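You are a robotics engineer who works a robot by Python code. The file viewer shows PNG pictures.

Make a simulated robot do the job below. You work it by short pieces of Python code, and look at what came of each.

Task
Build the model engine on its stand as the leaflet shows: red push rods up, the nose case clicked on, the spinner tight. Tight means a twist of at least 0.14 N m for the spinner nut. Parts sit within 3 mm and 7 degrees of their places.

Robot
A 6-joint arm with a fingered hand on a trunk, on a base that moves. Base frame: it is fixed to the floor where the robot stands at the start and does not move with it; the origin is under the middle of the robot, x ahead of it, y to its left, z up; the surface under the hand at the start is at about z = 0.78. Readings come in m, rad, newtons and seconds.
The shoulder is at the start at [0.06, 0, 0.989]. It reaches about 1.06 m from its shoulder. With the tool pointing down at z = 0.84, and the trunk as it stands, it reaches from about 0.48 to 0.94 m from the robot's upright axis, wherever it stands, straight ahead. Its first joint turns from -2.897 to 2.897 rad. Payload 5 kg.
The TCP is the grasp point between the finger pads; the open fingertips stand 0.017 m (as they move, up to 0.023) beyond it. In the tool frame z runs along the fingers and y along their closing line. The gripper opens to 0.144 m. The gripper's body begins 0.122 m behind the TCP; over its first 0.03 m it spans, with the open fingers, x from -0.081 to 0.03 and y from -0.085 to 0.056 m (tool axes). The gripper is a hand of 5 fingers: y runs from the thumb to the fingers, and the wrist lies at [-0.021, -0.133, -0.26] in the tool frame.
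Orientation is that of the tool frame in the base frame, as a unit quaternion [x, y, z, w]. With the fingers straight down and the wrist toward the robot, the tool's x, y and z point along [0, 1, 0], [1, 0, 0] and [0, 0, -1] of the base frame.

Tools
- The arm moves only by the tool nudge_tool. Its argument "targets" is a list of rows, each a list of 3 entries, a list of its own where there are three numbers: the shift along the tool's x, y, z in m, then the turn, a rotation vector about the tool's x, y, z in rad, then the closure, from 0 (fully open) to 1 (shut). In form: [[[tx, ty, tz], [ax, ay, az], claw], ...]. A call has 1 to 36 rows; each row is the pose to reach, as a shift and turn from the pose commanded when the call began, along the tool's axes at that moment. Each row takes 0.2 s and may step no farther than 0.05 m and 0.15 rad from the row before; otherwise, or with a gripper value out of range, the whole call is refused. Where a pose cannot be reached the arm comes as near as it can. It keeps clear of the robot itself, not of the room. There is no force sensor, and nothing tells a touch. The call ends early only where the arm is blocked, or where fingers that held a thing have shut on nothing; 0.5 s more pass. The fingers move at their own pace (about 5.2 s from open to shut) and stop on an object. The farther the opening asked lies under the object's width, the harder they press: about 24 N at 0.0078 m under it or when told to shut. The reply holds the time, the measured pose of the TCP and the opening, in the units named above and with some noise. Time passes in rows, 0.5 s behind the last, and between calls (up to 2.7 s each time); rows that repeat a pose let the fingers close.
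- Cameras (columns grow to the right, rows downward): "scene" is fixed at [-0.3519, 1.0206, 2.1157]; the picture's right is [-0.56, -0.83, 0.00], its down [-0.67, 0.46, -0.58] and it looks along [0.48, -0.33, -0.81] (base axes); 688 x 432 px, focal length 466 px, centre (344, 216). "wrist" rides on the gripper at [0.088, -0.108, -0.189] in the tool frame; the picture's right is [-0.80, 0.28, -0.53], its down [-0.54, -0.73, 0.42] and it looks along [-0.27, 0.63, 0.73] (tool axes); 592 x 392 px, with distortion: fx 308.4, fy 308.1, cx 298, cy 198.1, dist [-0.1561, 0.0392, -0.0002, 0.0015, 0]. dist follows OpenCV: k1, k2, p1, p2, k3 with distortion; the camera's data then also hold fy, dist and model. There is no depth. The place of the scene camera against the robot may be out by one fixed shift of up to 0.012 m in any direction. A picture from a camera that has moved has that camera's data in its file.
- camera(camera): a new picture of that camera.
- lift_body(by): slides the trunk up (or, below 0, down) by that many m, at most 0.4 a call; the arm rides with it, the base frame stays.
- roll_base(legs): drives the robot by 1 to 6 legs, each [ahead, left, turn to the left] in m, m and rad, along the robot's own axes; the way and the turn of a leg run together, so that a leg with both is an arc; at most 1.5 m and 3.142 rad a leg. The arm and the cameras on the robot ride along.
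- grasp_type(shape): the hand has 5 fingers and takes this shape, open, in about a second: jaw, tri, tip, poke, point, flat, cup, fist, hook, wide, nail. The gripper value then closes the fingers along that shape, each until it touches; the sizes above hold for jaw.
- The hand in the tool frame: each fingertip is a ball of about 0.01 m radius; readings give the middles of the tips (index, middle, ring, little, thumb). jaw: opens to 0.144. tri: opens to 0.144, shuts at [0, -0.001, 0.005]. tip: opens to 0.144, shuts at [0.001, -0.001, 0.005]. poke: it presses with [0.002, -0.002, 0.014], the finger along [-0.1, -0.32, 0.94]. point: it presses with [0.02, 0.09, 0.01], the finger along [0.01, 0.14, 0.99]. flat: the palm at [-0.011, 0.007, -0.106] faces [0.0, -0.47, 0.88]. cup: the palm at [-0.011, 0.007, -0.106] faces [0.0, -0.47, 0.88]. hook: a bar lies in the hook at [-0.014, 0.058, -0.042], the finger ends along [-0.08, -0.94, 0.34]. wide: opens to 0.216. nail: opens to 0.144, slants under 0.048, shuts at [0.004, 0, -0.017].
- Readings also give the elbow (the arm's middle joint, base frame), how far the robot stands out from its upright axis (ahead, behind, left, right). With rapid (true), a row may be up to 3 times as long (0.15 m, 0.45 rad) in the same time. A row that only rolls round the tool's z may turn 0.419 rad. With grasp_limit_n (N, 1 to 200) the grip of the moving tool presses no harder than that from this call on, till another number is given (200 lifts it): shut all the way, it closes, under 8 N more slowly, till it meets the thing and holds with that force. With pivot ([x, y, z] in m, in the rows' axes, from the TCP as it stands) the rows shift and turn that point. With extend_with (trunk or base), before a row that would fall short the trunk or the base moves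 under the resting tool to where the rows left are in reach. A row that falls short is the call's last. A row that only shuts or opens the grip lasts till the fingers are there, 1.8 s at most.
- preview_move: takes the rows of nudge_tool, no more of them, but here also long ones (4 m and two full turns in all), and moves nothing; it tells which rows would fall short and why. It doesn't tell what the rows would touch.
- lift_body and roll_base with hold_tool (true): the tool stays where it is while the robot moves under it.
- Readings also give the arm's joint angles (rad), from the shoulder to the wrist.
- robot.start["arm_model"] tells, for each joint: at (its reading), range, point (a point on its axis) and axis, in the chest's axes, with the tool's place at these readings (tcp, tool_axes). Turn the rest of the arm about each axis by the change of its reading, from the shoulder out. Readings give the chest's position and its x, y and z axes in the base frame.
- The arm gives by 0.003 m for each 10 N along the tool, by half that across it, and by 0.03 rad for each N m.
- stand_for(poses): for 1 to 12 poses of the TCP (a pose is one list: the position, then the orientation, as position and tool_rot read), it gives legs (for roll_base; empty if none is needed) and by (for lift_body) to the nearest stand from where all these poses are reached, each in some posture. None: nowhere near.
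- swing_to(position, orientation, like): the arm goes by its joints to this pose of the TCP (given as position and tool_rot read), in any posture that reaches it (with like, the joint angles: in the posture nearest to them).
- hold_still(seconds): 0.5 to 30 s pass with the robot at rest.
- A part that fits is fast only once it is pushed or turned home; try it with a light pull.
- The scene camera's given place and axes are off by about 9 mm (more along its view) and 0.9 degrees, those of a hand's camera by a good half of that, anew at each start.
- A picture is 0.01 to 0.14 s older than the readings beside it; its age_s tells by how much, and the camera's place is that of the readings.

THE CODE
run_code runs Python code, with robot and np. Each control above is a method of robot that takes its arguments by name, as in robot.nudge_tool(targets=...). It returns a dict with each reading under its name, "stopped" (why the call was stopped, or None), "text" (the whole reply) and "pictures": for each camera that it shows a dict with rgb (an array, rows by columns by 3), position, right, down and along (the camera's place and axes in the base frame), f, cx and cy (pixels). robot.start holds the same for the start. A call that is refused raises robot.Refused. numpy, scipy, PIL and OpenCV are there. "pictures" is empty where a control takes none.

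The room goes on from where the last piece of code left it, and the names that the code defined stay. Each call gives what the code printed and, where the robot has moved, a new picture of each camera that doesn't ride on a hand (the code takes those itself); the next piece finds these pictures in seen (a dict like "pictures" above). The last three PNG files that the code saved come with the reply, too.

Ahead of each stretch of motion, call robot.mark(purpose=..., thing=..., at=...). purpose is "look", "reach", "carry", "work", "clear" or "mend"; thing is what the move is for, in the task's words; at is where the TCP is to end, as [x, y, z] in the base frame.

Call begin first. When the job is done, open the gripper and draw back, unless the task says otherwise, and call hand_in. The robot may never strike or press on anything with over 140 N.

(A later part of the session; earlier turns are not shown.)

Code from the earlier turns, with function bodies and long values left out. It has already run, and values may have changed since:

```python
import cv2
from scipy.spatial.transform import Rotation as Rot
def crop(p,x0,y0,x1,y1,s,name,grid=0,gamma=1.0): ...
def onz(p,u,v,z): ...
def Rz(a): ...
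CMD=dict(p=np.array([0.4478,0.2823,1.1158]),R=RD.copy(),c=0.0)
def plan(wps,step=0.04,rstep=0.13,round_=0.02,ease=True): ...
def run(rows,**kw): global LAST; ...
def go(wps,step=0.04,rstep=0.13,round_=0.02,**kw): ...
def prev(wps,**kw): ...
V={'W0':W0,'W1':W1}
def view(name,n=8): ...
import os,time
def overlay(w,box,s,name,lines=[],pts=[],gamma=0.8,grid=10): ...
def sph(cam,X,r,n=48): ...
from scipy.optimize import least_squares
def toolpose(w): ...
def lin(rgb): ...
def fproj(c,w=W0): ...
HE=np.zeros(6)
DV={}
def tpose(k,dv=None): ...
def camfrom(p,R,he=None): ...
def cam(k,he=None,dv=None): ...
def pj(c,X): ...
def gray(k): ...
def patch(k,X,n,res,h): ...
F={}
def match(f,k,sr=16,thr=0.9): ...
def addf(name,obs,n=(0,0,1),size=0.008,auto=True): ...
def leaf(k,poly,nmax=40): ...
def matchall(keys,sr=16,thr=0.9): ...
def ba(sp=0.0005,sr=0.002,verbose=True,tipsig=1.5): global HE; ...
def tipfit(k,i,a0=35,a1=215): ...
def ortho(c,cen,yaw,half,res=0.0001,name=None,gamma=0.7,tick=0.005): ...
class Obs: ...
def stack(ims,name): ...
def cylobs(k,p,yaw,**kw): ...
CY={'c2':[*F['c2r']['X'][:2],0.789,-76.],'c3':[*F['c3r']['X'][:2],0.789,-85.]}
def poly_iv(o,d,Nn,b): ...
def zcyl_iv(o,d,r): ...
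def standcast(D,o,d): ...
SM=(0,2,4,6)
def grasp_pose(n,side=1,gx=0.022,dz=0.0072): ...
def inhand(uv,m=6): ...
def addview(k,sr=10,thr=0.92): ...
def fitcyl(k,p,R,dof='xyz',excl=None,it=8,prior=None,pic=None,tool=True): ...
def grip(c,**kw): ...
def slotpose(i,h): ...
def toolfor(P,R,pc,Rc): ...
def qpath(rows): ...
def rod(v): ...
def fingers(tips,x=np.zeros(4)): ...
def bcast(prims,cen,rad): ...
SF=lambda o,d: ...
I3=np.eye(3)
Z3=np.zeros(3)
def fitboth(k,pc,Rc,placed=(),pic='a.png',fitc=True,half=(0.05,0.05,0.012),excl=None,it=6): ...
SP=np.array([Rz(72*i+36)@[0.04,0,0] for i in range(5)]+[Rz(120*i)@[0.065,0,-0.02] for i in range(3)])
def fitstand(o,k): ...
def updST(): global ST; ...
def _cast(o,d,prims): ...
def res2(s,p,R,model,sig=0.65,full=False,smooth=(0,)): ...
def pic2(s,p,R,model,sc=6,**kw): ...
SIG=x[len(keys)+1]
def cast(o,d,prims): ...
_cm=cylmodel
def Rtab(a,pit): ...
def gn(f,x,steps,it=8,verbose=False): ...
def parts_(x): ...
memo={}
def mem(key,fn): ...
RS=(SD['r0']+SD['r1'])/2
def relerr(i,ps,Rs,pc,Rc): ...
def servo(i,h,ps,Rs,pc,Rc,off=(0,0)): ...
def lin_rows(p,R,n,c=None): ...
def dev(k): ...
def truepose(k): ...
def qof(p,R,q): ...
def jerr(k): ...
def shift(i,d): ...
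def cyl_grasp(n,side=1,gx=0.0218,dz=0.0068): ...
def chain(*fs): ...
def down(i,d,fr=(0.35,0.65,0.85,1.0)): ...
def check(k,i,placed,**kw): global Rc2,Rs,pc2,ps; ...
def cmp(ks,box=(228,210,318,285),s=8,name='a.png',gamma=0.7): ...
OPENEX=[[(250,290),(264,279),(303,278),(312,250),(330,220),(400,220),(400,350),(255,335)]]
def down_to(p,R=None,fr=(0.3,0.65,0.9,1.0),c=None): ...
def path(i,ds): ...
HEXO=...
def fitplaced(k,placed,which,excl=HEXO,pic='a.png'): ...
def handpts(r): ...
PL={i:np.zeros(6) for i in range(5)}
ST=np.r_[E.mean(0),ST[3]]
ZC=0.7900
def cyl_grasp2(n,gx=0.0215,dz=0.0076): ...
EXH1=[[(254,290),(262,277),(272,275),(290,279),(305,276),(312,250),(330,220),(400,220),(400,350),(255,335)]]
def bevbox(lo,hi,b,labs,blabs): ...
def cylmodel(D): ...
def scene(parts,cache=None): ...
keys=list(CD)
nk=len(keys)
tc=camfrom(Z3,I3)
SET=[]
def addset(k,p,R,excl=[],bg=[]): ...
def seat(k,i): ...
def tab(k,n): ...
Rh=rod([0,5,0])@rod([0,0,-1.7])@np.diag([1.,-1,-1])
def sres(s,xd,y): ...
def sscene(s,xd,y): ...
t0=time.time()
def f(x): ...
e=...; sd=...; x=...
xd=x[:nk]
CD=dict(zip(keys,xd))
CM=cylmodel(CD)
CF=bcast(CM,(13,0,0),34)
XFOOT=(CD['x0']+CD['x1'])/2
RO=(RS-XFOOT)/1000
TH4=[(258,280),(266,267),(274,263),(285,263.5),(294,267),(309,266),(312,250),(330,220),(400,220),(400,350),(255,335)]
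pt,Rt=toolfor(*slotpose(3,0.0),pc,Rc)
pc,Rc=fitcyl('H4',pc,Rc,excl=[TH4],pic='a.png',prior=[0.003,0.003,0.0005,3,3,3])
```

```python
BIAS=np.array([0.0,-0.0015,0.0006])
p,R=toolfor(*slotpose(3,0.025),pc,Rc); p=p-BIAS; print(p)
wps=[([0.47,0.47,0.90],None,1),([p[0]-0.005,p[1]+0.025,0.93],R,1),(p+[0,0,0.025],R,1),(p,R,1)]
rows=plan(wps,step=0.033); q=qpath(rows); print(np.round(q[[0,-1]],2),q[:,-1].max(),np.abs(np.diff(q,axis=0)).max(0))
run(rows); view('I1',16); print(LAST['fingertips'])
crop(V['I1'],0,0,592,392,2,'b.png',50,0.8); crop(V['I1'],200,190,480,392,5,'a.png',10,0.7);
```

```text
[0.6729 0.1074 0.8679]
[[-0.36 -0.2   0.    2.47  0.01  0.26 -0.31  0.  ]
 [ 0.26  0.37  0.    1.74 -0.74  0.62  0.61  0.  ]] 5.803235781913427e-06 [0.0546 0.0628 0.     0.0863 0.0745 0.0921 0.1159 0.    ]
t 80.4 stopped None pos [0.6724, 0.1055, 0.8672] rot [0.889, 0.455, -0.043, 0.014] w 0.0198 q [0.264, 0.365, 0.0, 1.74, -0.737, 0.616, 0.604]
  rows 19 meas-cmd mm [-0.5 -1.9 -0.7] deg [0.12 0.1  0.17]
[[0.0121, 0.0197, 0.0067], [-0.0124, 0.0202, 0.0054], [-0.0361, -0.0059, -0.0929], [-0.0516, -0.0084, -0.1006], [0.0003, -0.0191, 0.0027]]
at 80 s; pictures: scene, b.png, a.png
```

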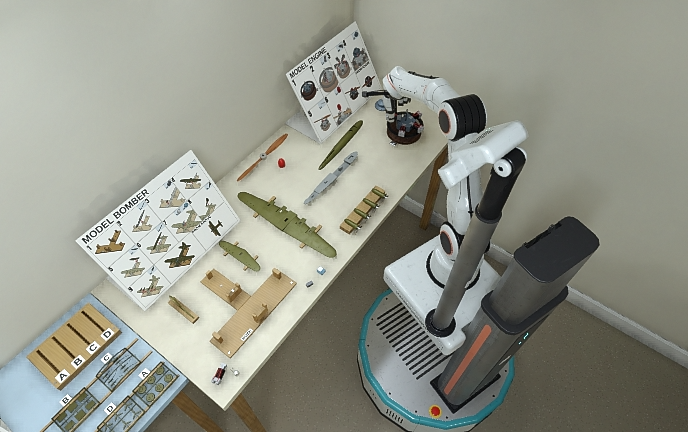

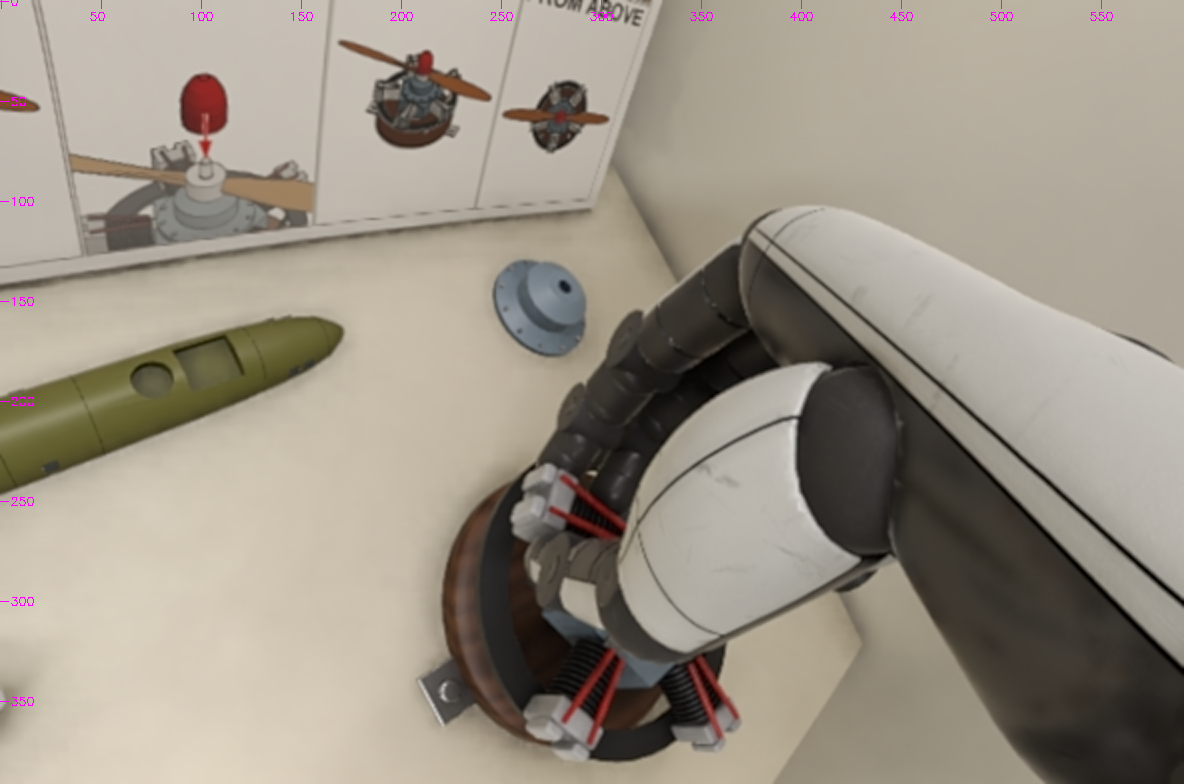

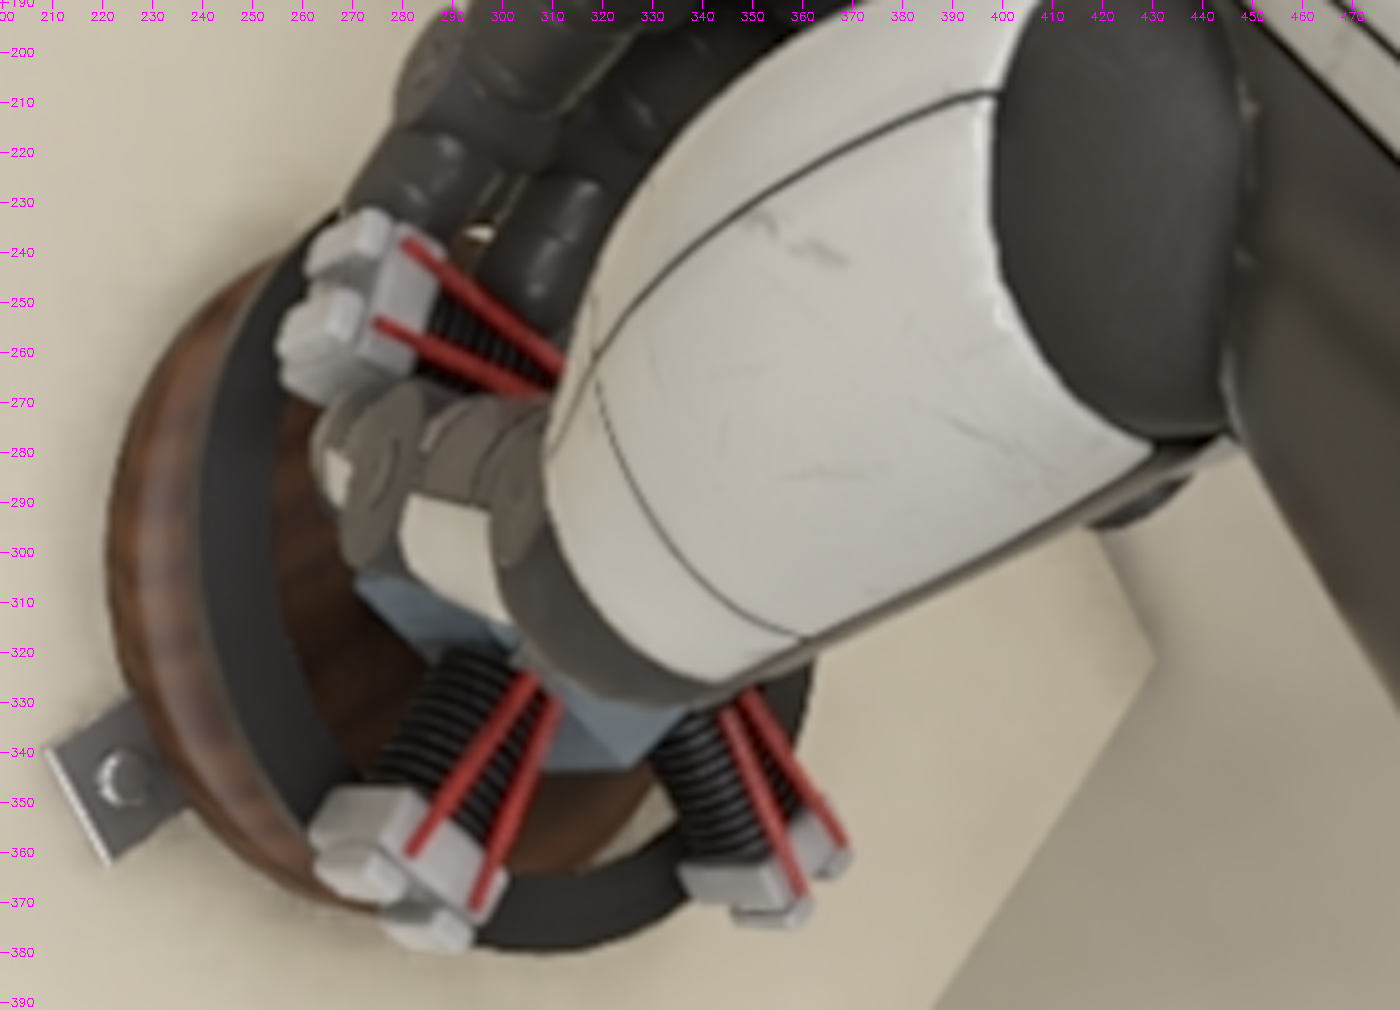

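```python
# poses of the seated cylinders, from several views each
def fitPL(i,ks,excls):
    tc=camfrom(Z3,I3); O=[(k,cylobs(k,*seat(k,i),excl=e,camf=lambda:tc,bgs=12,pad=1,ss=3),{}) for k,e in zip(ks,excls)]
    def f(y):
        out=[]
        for k,o,c in O:
            P,R=seat(k,i); out.append(o.res(Z3,I3,scene([(0,*V[k]['stand'],SF),(0,P+R@y[:3],R@rod(y[3:]),CF)],c),SIG,smooth=SM))
        return np.concatenate(out+[0.05*y/[0.0004,0.0004,0.0004,1.5,1.5,2]])
    PL[i],e,sd=gn(f,PL[i]*[0,0,0,0,0,1],[0.0004]*3+[1.2]*3,5); print('slot',i,np.round(PL[i][:3]*1000,2),np.round(PL[i][3:],2),round(e,4))
fitPL(0,['E4','C7','E2'],[[HEXO]]*3); fitPL(1,['G6','G3','G7'],[[HEXO]]*3); fitPL(4,['G7'],[[HEXO]])
HEXM=[(252,262),(258,236),(270,222),(277,195),(300,160),(480,160),(480,270),(365,323),(335,335),(312,331),(298,318),(282,308),(268,305),(259,282)]
def fitminus(k,pc,Rc,placed,pic='a.png',fitc=True,zp=0.0004,init=None):
    tc=camfrom(Z3,I3); w=V[k]; p_,R_=toolpose(w); w['tp']=((p_+np.array(w['r']['position']))/2,R_); tp,tR=w['tp']
    ps=tR.T@(ST[:3]-tp); Rs=tR.T@Rz(ST[3]); tips=w['r']['fingertips']
    o1=Obs(k,ps+Rs@[0,0,-0.01],(0.08,0.08,0.012),Rs,ss=3,excl=[HEXM],bgs=20,camf=lambda:tc)
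    th=np.linspace(0,2*np.pi,60); m=np.zeros((392,592),np.uint8)
    cv2.fillPoly(m,[np.round(pj(tc,ps+np.c_[0.076*np.cos(th),0.076*np.sin(th),0*th-0.0215]@Rs.T)).astype(np.int32)],1)
    for i in placed:
        B=np.array([[a,b,c] for a in(0.03,0.08) for b in(-.013,.013) for c in(-0.02,0.006)]); cv2.fillConvexPoly(m,cv2.convexHull(np.round(pj(tc,ps+B@(Rs@Rz(72*i)).T)).astype(np.int32)),1)
    cnt=cv2.findContours(m,cv2.RETR_EXTERNAL,cv2.CHAIN_APPROX_NONE)[0][0][:,0]
    outside=np.r_[[(0,0),(591,0),(591,391),(0,391),(0,0)],cnt,cnt[:1]]
    o1=Obs(k,ps+Rs@[0,0,-0.01],(0.08,0.08,0.012),Rs,ss=3,excl=[HEXM,outside],bgs=20,camf=lambda:tc)
    o2=cylobs(k,pc,Rc,excl=[TH4,[(283,232),(291,241),(314,258),(320,225)]],camf=lambda:tc,bgs=14,pad=1,ss=5); c1={};c2={}
    def mk(x,held):
        P=ps+x[:3];R=rod(x[3:6])@Rs; parts=[(0,P,R,SF)]
        if held: return parts+[(0,pc+x[6:9],rod(x[9:12])@Rc,CF),(0,Z3,I3,bcast(fingers(tips),(0,25,-5),45))]
        return parts+[(0,P+R@Rz(72*i)@(np.array([RO,0,-0.008])+PL[i][:3]),R@Rz(72*i)@rod(PL[i][3:]),CF) for i in placed]
    x=np.zeros(12); sd2=np.zeros(6);e2=0
    x[:6],e1,sd1=gn(lambda y:np.r_[o1.res(Z3,I3,scene(mk(np.r_[y,x[6:]],0),c1),SIG,smooth=SM),y[3:]*0.08/0.04,y[2]*0.08/0.0005],x[:6],[0.0004]*3+[0.3]*3,6)
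    if fitc: x[6:],e2,sd2=gn(lambda y:np.r_[o2.res(Z3,I3,scene(mk(np.r_[x[:6],y],1),c2),SIG,smooth=SM),(y[2]+0.022*((rod(y[3:])@Rc)[2,0]-Rc[2,0]))*0.08/zp],x[6:],[0.0004]*3+[1.2]*3,4)
    pa=mk(x,1)
    if pic: stack([o1.pic(Z3,I3,scene(mk(x,0)),3,sig=SIG,smooth=SM),o2.pic(Z3,I3,scene(pa),5,sig=SIG,smooth=SM)],pic)
    print('stand shift',x[:3]*1000,x[3:6],'e',round(e1,4),'sd',sd1[:3]*1000); print('cyl shift',x[6:9]*1000,x[9:],'e',round(e2,4))
    w['stand']=(pa[0][1],pa[0][2]); return pa[0][1],pa[0][2],pa[1][1],pa[1][2]
ps,Rs,pc2,Rc2=fitminus('I1',pc,Rc,[0,4]); relerr(3,ps,Rs,pc2,Rc2); relerr(3,ps,Rs,pc,Rc); jerr('I1')
```

```text
slot 0 [ 0.3  -0.51  0.13] [-0.82 -0.23 -0.13] 0.0119
slot 1 [ 0.1   0.07 -0.82] [ 0.03 -0.41  0.35] 0.0085
slot 4 [0.01 0.19 0.08] [0.25 0.2  2.59] 0.0088
stand shift [-0.4159  0.1975 -0.392 ] [-0.0089  0.0406 -0.0237] e 0.0096 sd [0.0611 0.0252 0.0948]
cyl shift [0.0931 0.1783 0.1131] [ 0.067   0.4547 -0.4673] e 0.0133
foot bottom vs slot mouth (radial, lateral, up) mm [ 0.87 -0.16  7.55] roll,pitch,yaw [ 0.29 -0.4   0.55]
foot bottom vs slot mouth (radial, lateral, up) mm [0.73 0.1  7.77] roll,pitch,yaw [0.2  0.06 0.1 ]
I1 true-cmd [ 0.33 -0.82 -0.81] [0.06 0.2  0.1 ] read-true [-0.8  -1.04  0.12] fk-true [-2.05 -1.41 -0.18] [ 0.07 -0.07 -0.05]
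    q true-cmd [  1.7   4.   -4.8   6.1   2.3 -10.4] read-cmd [  5.9  -0.3   2.    9.3  -3.2 -11.3] qc [ 258.1  365.3 1738.  -746.3  619.2  615.3]
at 80 s; pictures: a.png
```

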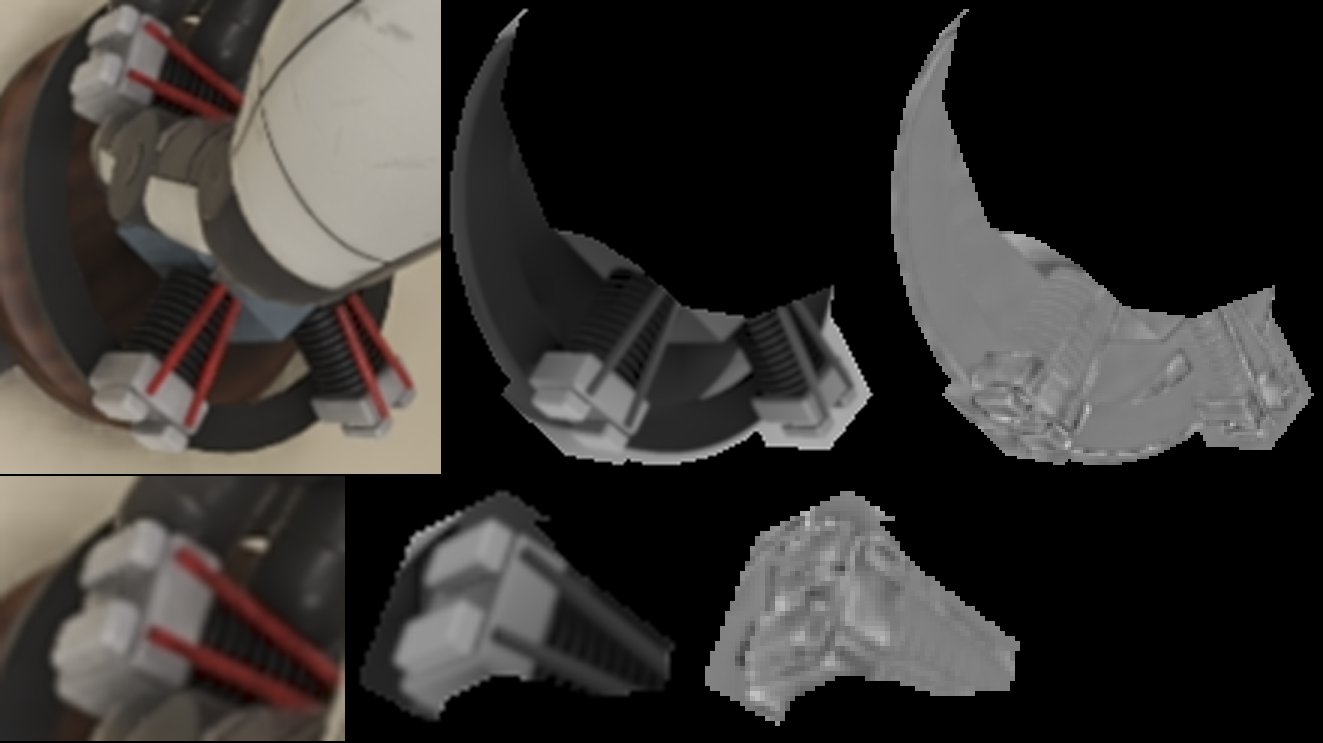

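```python
pc=(pc+pc2)/2; Rc=Rot.from_matrix([Rc,Rc2]).mean().as_matrix()
def check2(k,i,placed,**kw):
    global ps,Rs,pc2,Rc2
    view(k,16); ps,Rs,pc2,Rc2=fitminus(k,pc,Rc,placed,**kw); relerr(i,ps,Rs,pc2,Rc2); relerr(i,ps,Rs,pc,Rc); jerr(k)
run(down(3,[-0.4,0.1,-6.6],(0.4,0.8,1))); check2('I2',3,[0,4]); cmp(['H4','I1','I2'],box=(245,220,325,285),name='b.png')
```

```text
t 81.3 stopped None pos [0.6725, 0.1067, 0.8605] rot [0.889, 0.455, -0.043, 0.014] w 0.0198 q [0.265, 0.37, 0.0, 1.747, -0.745, 0.602, 0.621]
  rows 3 meas-cmd mm [-0.1 -0.4 -0.8] deg [0.12 0.1  0.17]
stand shift [-0.0713 -0.4359  0.4009] [-0.0015 -0.0072  0.0564] e 0.0089 sd [0.0453 0.0195 0.0703]
cyl shift [ 0.0957 -0.1979  0.0702] [ 0.4904  0.293  -0.0498] e 0.0138
foot bottom vs slot mouth (radial, lateral, up) mm [0.88 0.77 1.92] roll,pitch,yaw [ 0.71 -0.49  0.3 ]
foot bottom vs slot mouth (radial, lateral, up) mm [0.75 0.5  2.06] roll,pitch,yaw [ 0.23 -0.18  0.3 ]
I2 true-cmd [ 0.17 -0.3   0.21] [0.06 0.18 0.07] read-true [-0.23 -0.09 -0.99] fk-true [-1.8  -2.05  0.31] [ 0.07 -0.15 -0.01]
    q true-cmd [  0.8   1.9  -4.4   6.2   4.4 -10.7] read-cmd [  6.2  -2.8   2.   10.9  -2.9 -13.3] qc [ 258.8  372.8 1745.  -755.9  604.9  634.3]
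at 81 s; pictures: scene, a.png, b.png
```

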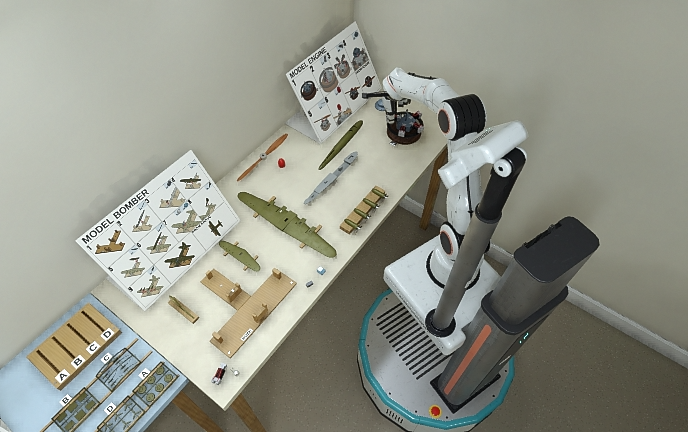

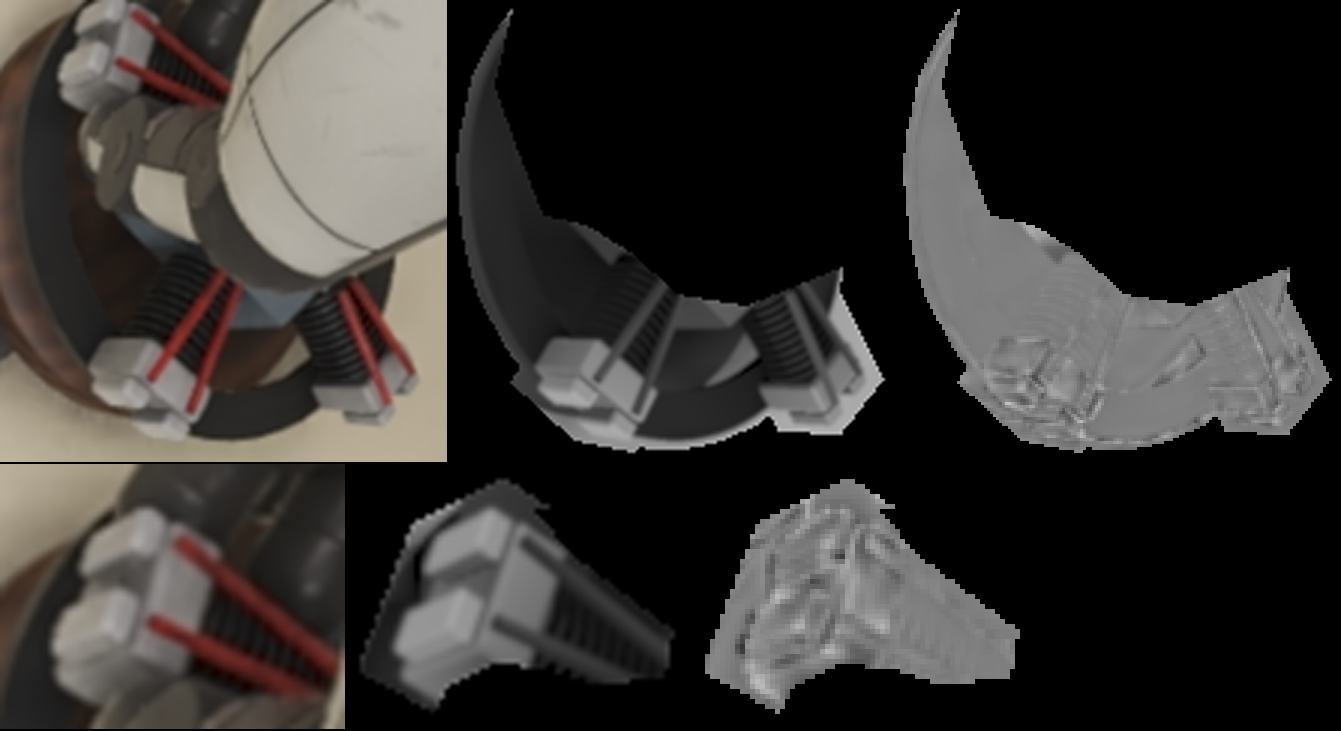

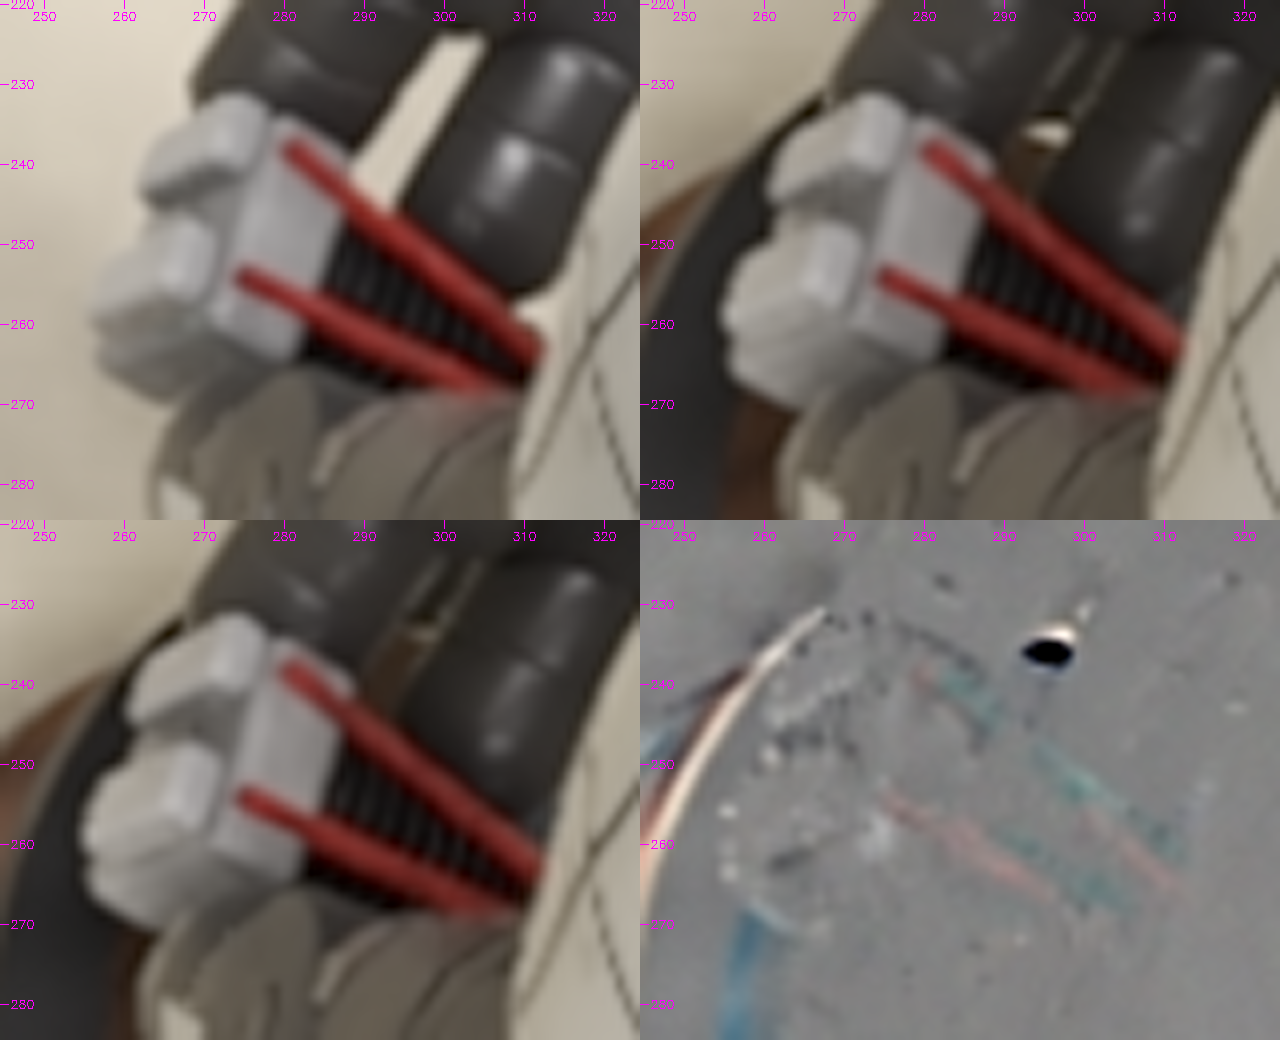

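```python
pc=(2*pc+pc2)/3; Rc=Rot.from_matrix([Rc,Rc,Rc2]).mean().as_matrix()
run(down(3,[-0.7,-0.55,-3.4],(0.25,0.6,1))); check2('I3',3,[0,4]); cmp(['I1','I2','I3'],box=(245,220,325,285),name='b.png')
```

```text
t 82.2 stopped None pos [0.6731, 0.1051, 0.8588] rot [0.889, 0.455, -0.043, 0.014] w 0.0198 q [0.265, 0.377, 0.0, 1.745, -0.749, 0.597, 0.627]
  rows 3 meas-cmd mm [ 0.5 -1.1  0.9] deg [0.12 0.1  0.17]
stand shift [-1.0226 -0.5842  0.1067] [ 0.0019  0.0219 -0.023 ] e 0.0093 sd [0.0613 0.0236 0.0911]
cyl shift [0.0336 0.0132 0.1338] [ 0.2683  0.3163 -0.2583] e 0.0136
foot bottom vs slot mouth (radial, lateral, up) mm [ 1.04 -0.75 -1.4 ] roll,pitch,yaw [ 0.71 -0.56  0.51]
foot bottom vs slot mouth (radial, lateral, up) mm [ 0.97 -0.73 -1.2 ] roll,pitch,yaw [ 0.43 -0.23  0.28]
I3 true-cmd [ 1.33 -0.    0.36] [0.04 0.24 0.06] read-true [-0.85 -1.1   0.55] fk-true [-1.78 -1.89  0.56] [ 0.04 -0.19  0.06]
    q true-cmd [ -0.6   4.9  -9.5   6.1   8.5 -12.5] read-cmd [  4.6  -0.7  -2.1  10.7  -0.3 -15.1] qc [ 260.4  377.7 1747.1 -759.7  597.3  642.1]
at 82 s; pictures: scene, a.png, b.png
```

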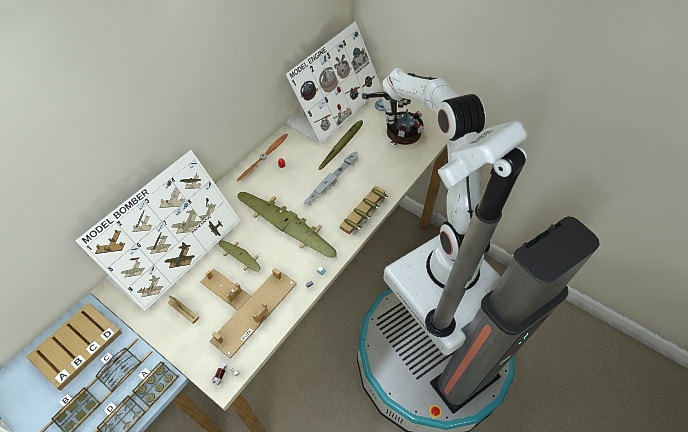

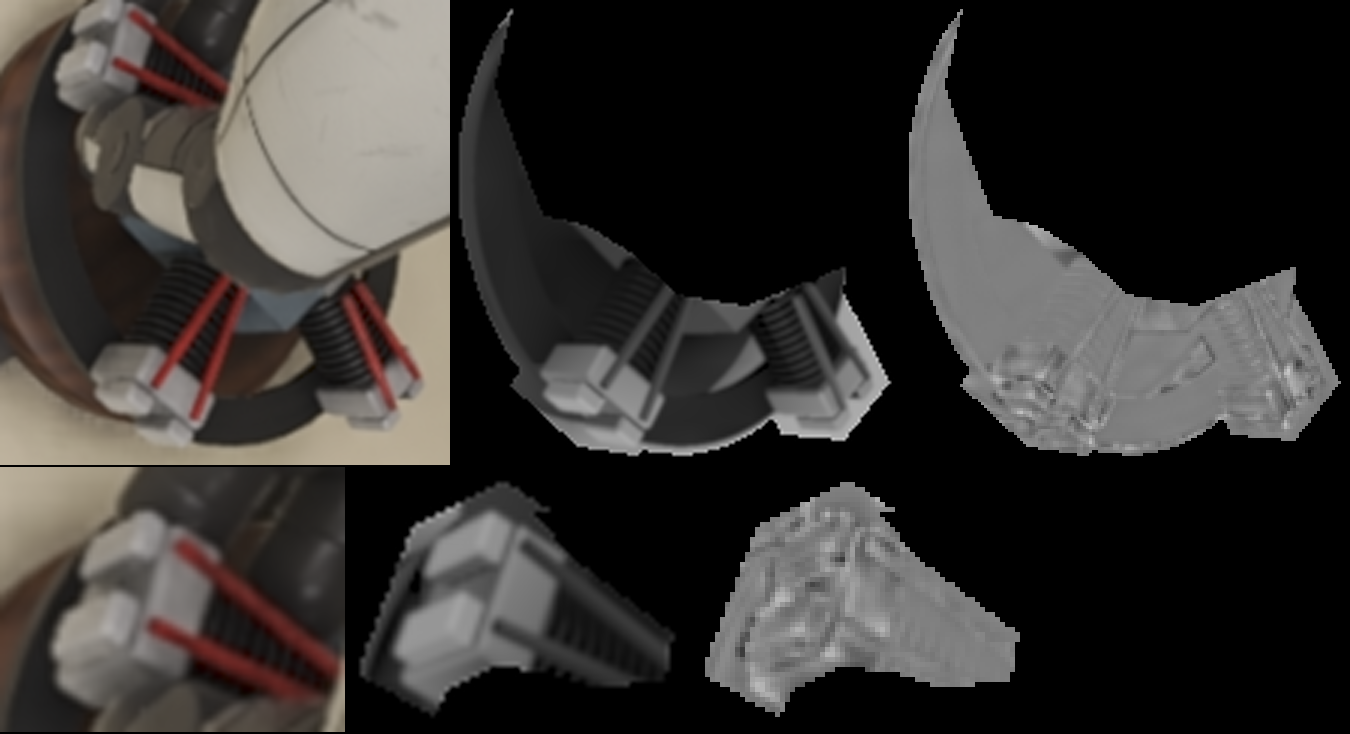

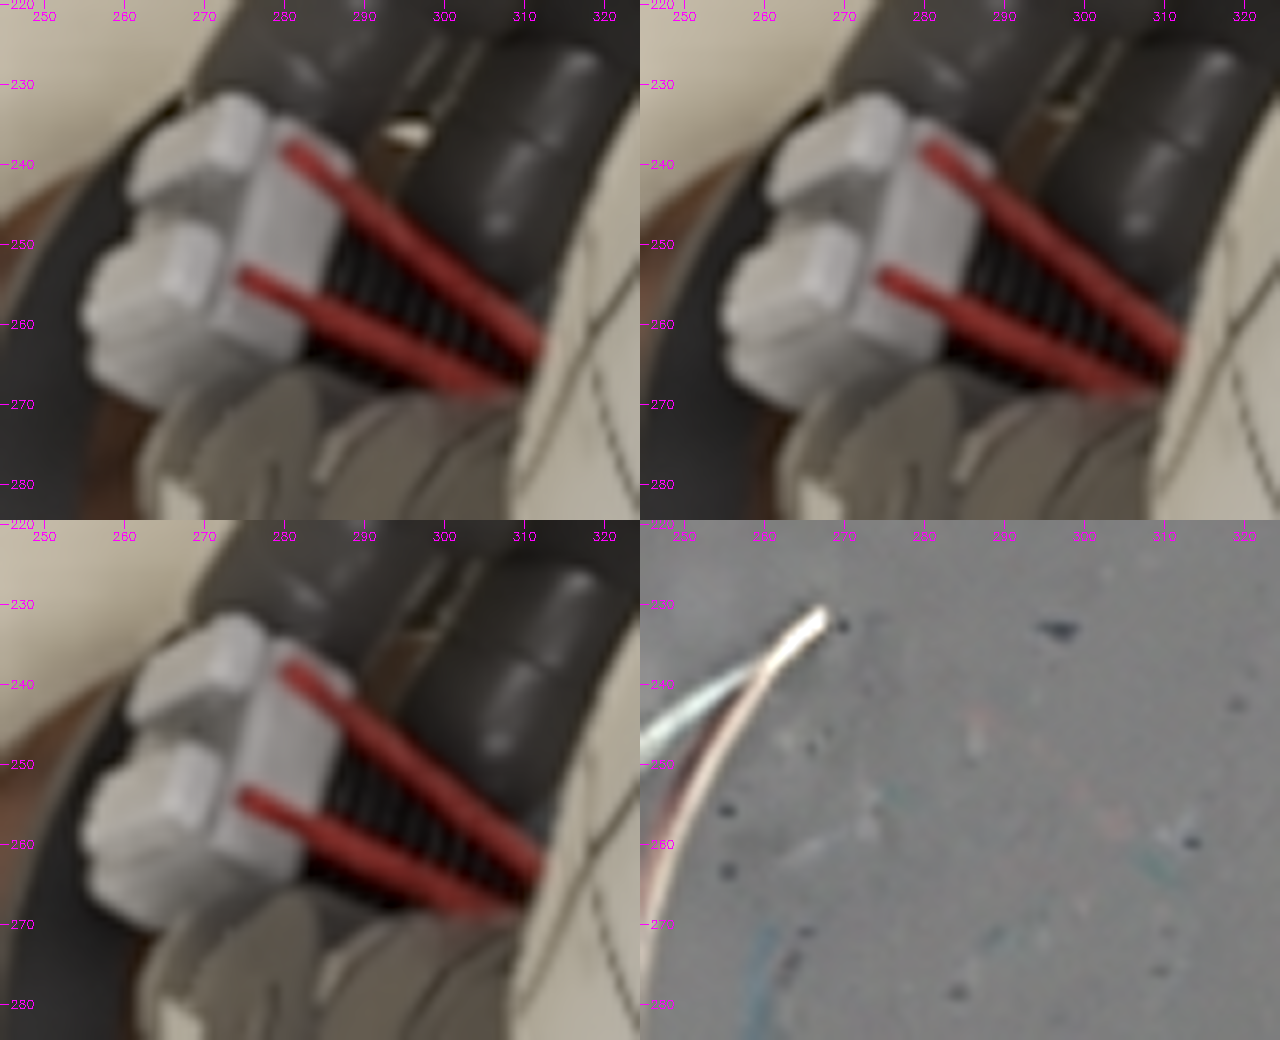

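```python
fitplaced('E5',[0,1],[],pic=None)
for k in('C4','C6','E1','E4','G3','I1','I2','I3'): jerr(k)
LPs=np.array([f['X'] for n,f in F.items() if n[0]=='L' and len(f['obs'])>2]); Lc=LPs.mean(0); Ln=np.linalg.svd(LPs-Lc)[2][2]; Ln*=np.sign(Ln[2]); print(Ln,np.std((LPs-Lc)@Ln))
for k in('E5','C7'):
    for i in range(8): F['st%d'%i]['obs'][k]=V[k]['suv'][i]
leaf('I1',[(12,12),(315,12),(290,100),(12,135)],40)
for nm,uv,z,sz in(('gr1',(76,190),0.795,0.012),('gr2',(105,181),0.795,0.016),('gr3',(150,184),0.787,0.006),('gr4',(25,234),0.787,0.005),('nh',(282,143),0.806,0.008)):
    F[nm]=dict(X=onz(cam('I1'),*uv,z),n=np.array([0,0,1.]),size=sz,obs={'I1':np.array(uv,float)},ref='I1',auto=True)
ks=['A1','B2','E1','E2','E4','E5','C7','C1','I1','I2','I3']
for n,f in F.items():
    if not f['auto']: continue
    for k in ks:
        if k in f['obs']: continue
        if n in('gr1','gr2','gr3','gr4') and k[0]!='I': continue
        m=match(f,k,10,0.93)
        if m is not None and not inhand(m): f['obs'][k]=m
HEs=HE.copy(); DVs=dict(DV); ba(sp=0.0006,sr=0.0015,tipsig=2)
def ba_stand(k):
    """stand pose in the working tool frame, from the bundle, at the model's scale"""
    P=np.array([F['st%d'%i]['X'] for i in range(8)]); a=SP-SP.mean(0); b=P-P.mean(0); R=Rot.align_vectors(b,a)[0].as_matrix(); s=np.linalg.norm(b)/np.linalg.norm(a); c=P.mean(0)-s*R@SP.mean(0)
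    cm=cam(k); tc=camfrom(Z3,I3,HEs); G=tc['M']@cm['M'].T; return tc['position']+G@(c-cm['position'])/s,G@R,s
for k in('I1','I2','I3'):
    a,b,s=ba_stand(k); print(k,s,(a-V[k]['stand'][0])*1000); relerr(3,a,b,pc,Rc)
HEb=HE.copy(); HE=HEs.copy()
```

```text
E5 e 0.0097
C4 true-cmd [ 0.5  -0.42  1.11] [0.13 0.17 0.27] read-true [ 0.03  0.44 -0.37] fk-true [-1.14 -0.8   0.24] [ 0.03 -0.19 -0.03]
    q true-cmd [  2.    0.9  -5.6  10.1   2.4 -17.6] read-cmd [  5.1  -2.9  -0.6  11.   -3.7 -15.1] qc [ 369.9  271.9 1897.6 -934.   738.7 1165.1]
C6 true-cmd [ 0.34 -0.55  0.92] [0.1  0.11 0.29] read-true [-1.15 -0.09 -0.28] fk-true [-0.63 -0.77  0.45] [ 0.02 -0.21 -0.1 ]
    q true-cmd [  2.4   0.1  -3.6   9.   -0.4 -15.1] read-cmd [  4.8  -2.8  -0.2   9.1  -4.9 -11.4] qc [ 370.2  293.8 1909.2 -958.1  709.9 1212.4]
E1 true-cmd [ 0.5  -0.85  0.45] [-0.19  0.1   0.31] read-true [ 0.1  -0.34  0.65] fk-true [-1.6  -0.64  0.31] [ 0.19 -0.05 -0.02]
    q true-cmd [-0.3  2.7 -6.2 -6.3  4.7 -2.1] read-cmd [ 3.5  1.1 -3.9 -2.8  8.5 -7.8] qc [  657.5   504.9  1541.9   442.8   850.5 -1378.2]
E4 true-cmd [0.65 0.05 1.79] [-0.25  0.07  0.21] read-true [ 0.62 -0.36  0.2 ] fk-true [-0.76 -1.76  0.27] [ 0.1  -0.1  -0.02]
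    q true-cmd [-2.1 -1.4 -3.4 -8.2  2.2  3.5] read-cmd [ 2.  -0.4 -4.9 -5.   5.8 -2.7] qc [  658.    534.4  1559.9   490.    807.2 -1412.3]
G3 true-cmd [-0.15 -2.7  -0.63] [-0.01  0.11  0.19] read-true [-0.18 -0.09  0.16] fk-true [-0.29 -0.86  0.86] [ 0.05 -0.1  -0.05]
    q true-cmd [ 3.6  2.1 -1.5 -2.  -2.5 -4.8] read-cmd [ 5.6 -0.2 -0.4 -0.6 -3.8 -5.3] qc [  182.4   670.2  1293.4 -1107.4  1958.8  1785.3]
I1 true-cmd [ 0.33 -0.82 -0.81] [0.06 0.2  0.1 ] read-true [-0.8  -1.04  0.12] fk-true [-2.05 -1.41 -0.18] [ 0.07 -0.07 -0.05]
    q true-cmd [  1.7   4.   -4.8   6.1   2.3 -10.4] read-cmd [  5.9  -0.3   2.    9.3  -3.2 -11.3] qc [ 258.1  365.3 1738.  -746.3  619.2  615.3]
I2 true-cmd [ 0.17 -0.3   0.21] [0.06 0.18 0.07] read-true [-0.23 -0.09 -0.99] fk-true [-1.8  -2.05  0.31] [ 0.07 -0.15 -0.01]
    q true-cmd [  0.8   1.9  -4.4   6.2   4.4 -10.7] read-cmd [  6.2  -2.8   2.   10.9  -2.9 -13.3] qc [ 258.8  372.8 1745.  -755.9  604.9  634.3]
I3 true-cmd [ 1.33 -0.    0.36] [0.04 0.24 0.06] read-true [-0.85 -1.1   0.55] fk-true [-1.78 -1.89  0.56] [ 0.04 -0.19  0.06]
    q true-cmd [ -0.6   4.9  -9.5   6.1   8.5 -12.5] read-cmd [  4.6  -0.7  -2.1  10.7  -0.3 -15.1] qc [ 260.4  377.7 1747.1 -759.7  597.3  642.1]
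[-0.8182 -0.2812  0.5014] 0.00029042117544675664
HE mm [-5.6903 -0.2871 -2.5186] deg [ 0.3434 -0.0119  0.5421] sd [0.2762 0.334  1.1895 0.918  0.7555 1.4628]
A1 104 med err 0.05 dv [ 0.12 -0.06  0.24] [-0.074  0.006 -0.034]
B1 59 med err 0.04 dv [ 0.62 -0.78 -1.01] [-0.029 -0.015  0.019]
B2 46 med err 0.05 dv [-0.11  0.42 -0.3 ] [0.067 0.06  0.06 ]
C1 12 med err 0.04 dv [-0.09  0.67  0.08] [ 0.023 -0.034 -0.002]
C2 8 med err 0.04 dv [-0.62 -0.25 -0.28] [0.008 0.015 0.029]
C4 8 med err 0.03 dv [0.32 0.05 0.35] [ 0.01  -0.006 -0.025]
C6 8 med err 0.04 dv [ 0.69  0.12 -0.06] [ 0.015 -0.008 -0.063]
C7 13 med err 0.07 dv [-0.94 -0.53  0.41] [-0.014  0.046  0.062]
E1 37 med err 0.05 dv [ 0.09 -0.13 -0.01] [ 0.031 -0.047 -0.037]
E2 33 med err 0.04 dv [0.59 0.39 0.32] [-0.01  -0.022  0.042]
E4 26 med err 0.04 dv [-0.38 -0.44 -0.2 ] [-0.001 -0.038 -0.014]
E5 56 med err 0.04 dv [0.03 0.32 0.51] [ 0.088 -0.059 -0.021]
G1 8 med err 0.01 dv [-0.43  0.19  0.13] [-0.    -0.001 -0.018]
G2 8 med err 0.05 dv [-0.1  -0.21  0.24] [0.016 0.016 0.075]
G3 8 med err 0.02 dv [0.   0.3  0.14] [-0.006  0.     0.016]
G5 8 med err 0.07 dv [ 0.57 -0.07  0.51] [-0.005 -0.043 -0.016]
G6 8 med err 0.06 dv [ 0.04 -0.11  0.05] [ 0.009 -0.034 -0.023]
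G7 8 med err 0.09 dv [-0.21 -0.37  0.16] [-0.046  0.008 -0.117]
I1 43 med err 0.04 dv [-0.32  0.55 -0.6 ] [-0.002  0.056 -0.013]
I2 37 med err 0.03 dv [-0.16 -0.12 -0.53] [-0.034  0.035  0.063]
I3 36 med err 0.04 dv [ 0.53  0.55 -0.29] [-0.002  0.003  0.003]
W0 55 med err 0.06 dv [-0.22 -0.33  0.04] [-0.022  0.045 -0.077]
W1 58 med err 0.05 dv [-0.02 -0.16  0.1 ] [-0.006  0.022  0.041]
I1 1.0064654452647241 [ 0.8984  0.0071 -0.3609]
foot bottom vs slot mouth (radial, lateral, up) mm [-0.07  0.11  7.32] roll,pitch,yaw [ 0.38 -0.24  0.34]
I2 1.0064654452647241 [ 1.0079  0.0364 -1.0659]
foot bottom vs slot mouth (radial, lateral, up) mm [-0.3   0.68  1.01] roll,pitch,yaw [ 0.33 -0.19  0.31]
I3 1.0064654452647241 [ 1.0217  0.0903 -0.4718]
foot bottom vs slot mouth (radial, lateral, up) mm [-0.09 -0.58 -1.58] roll,pitch,yaw [ 0.37 -0.21  0.31]
at 82 s; pictures: none, as the robot has not moved
```

```python
def pnp(k,prev_k):
    global HE
    w=V[k]; p_,R_=toolpose(w); w['tp']=((p_+np.array(w['r']['position']))/2,R_); HE=HEb; ob=[]
    for rep in range(2):
        ob=[]
        for n,f in F.items():
            if f['auto'] and prev_k in f['obs']:
                m=match(f,k,8,0.92)
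                if m is not None and not inhand(m): ob.append((f['X'],m))
        X=np.array([o[0] for o in ob]);U=np.array([o[1] for o in ob])
        s=least_squares(lambda d:np.r_[(pj(cam(k,HEb,d),X)-U).ravel()/0.08,d[:3]/0.0006,d[3:]/0.0008],DV.get(k,np.zeros(6)),x_scale=1e-3,loss='soft_l1'); DV[k]=s.x
    a,b,_=ba_stand(k); HE=HEs.copy(); print('pnp',len(ob),np.median(np.abs(s.fun[:-6]))*0.08); return a,b
run(down(3,[-0.1,0.2,-3.5],(0.5,1))); view('I4',16); relerr(3,*pnp('I4','I3'),pc,Rc); cmp(['I2','I3','I4'],box=(245,220,325,285),name='b.png')
```

```text
t 82.7 stopped None pos [0.673, 0.1061, 0.8543] rot [0.889, 0.455, -0.043, 0.014] w 0.0198 q [0.265, 0.38, 0.0, 1.751, -0.754, 0.588, 0.639]
  rows 2 meas-cmd mm [ 0.6 -0.1 -0.1] deg [0.12 0.1  0.17]
pnp 36 0.018159115420715466
foot bottom vs slot mouth (radial, lateral, up) mm [-0.44 -0.18 -5.74] roll,pitch,yaw [ 0.34 -0.15  0.27]
at 83 s; pictures: scene, b.png
```

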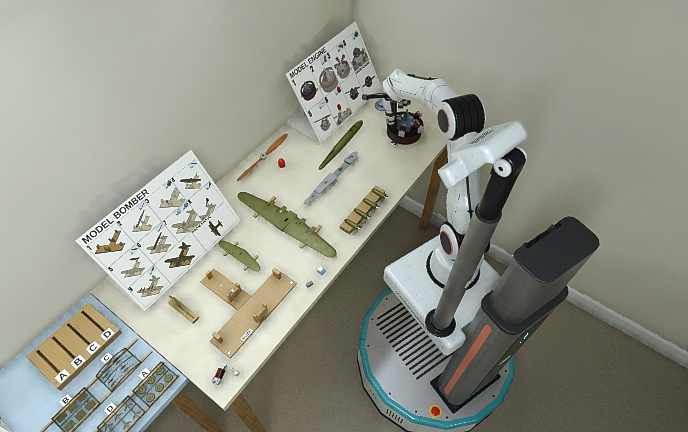

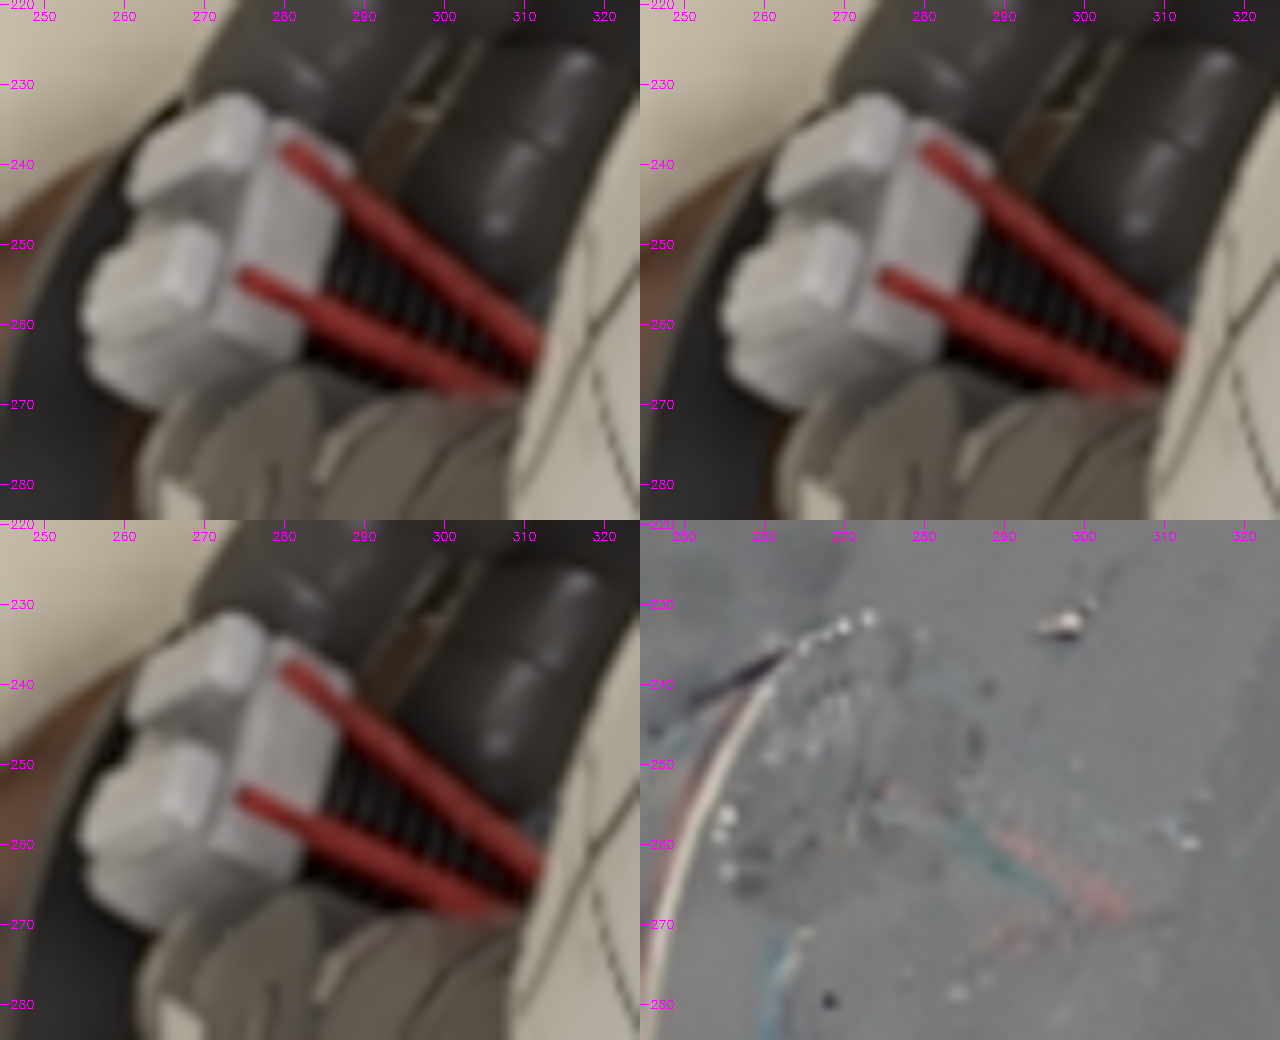

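```python
run(down(3,[0.1,-0.1,-11.5],(0.2,0.45,0.7,0.88,1))); view('I5',16); relerr(3,*pnp('I5','I3'),pc,Rc); cmp(['I3','I4','I5'],box=(245,220,325,285),name='b.png'); print(LAST['fingertips'])
```

```text
t 84.0 stopped None pos [0.6732, 0.1058, 0.843] rot [0.889, 0.455, -0.043, 0.014] w 0.0196 q [0.267, 0.396, 0.0, 1.756, -0.771, 0.565, 0.67]
  rows 5 meas-cmd mm [ 0.7 -0.5  0.1] deg [0.12 0.1  0.17]
pnp 34 0.028681930483415385
foot bottom vs slot mouth (radial, lateral, up) mm [ -0.55  -1.09 -15.83] roll,pitch,yaw [ 0.24 -0.15  0.27]
[[0.0121, 0.0197, 0.0067], [-0.0119, 0.0189, 0.0049], [-0.0361, -0.0059, -0.0929], [-0.0516, -0.0084, -0.1006], [0.0008, -0.0196, 0.0041]]
at 84 s; pictures: scene, b.png
```

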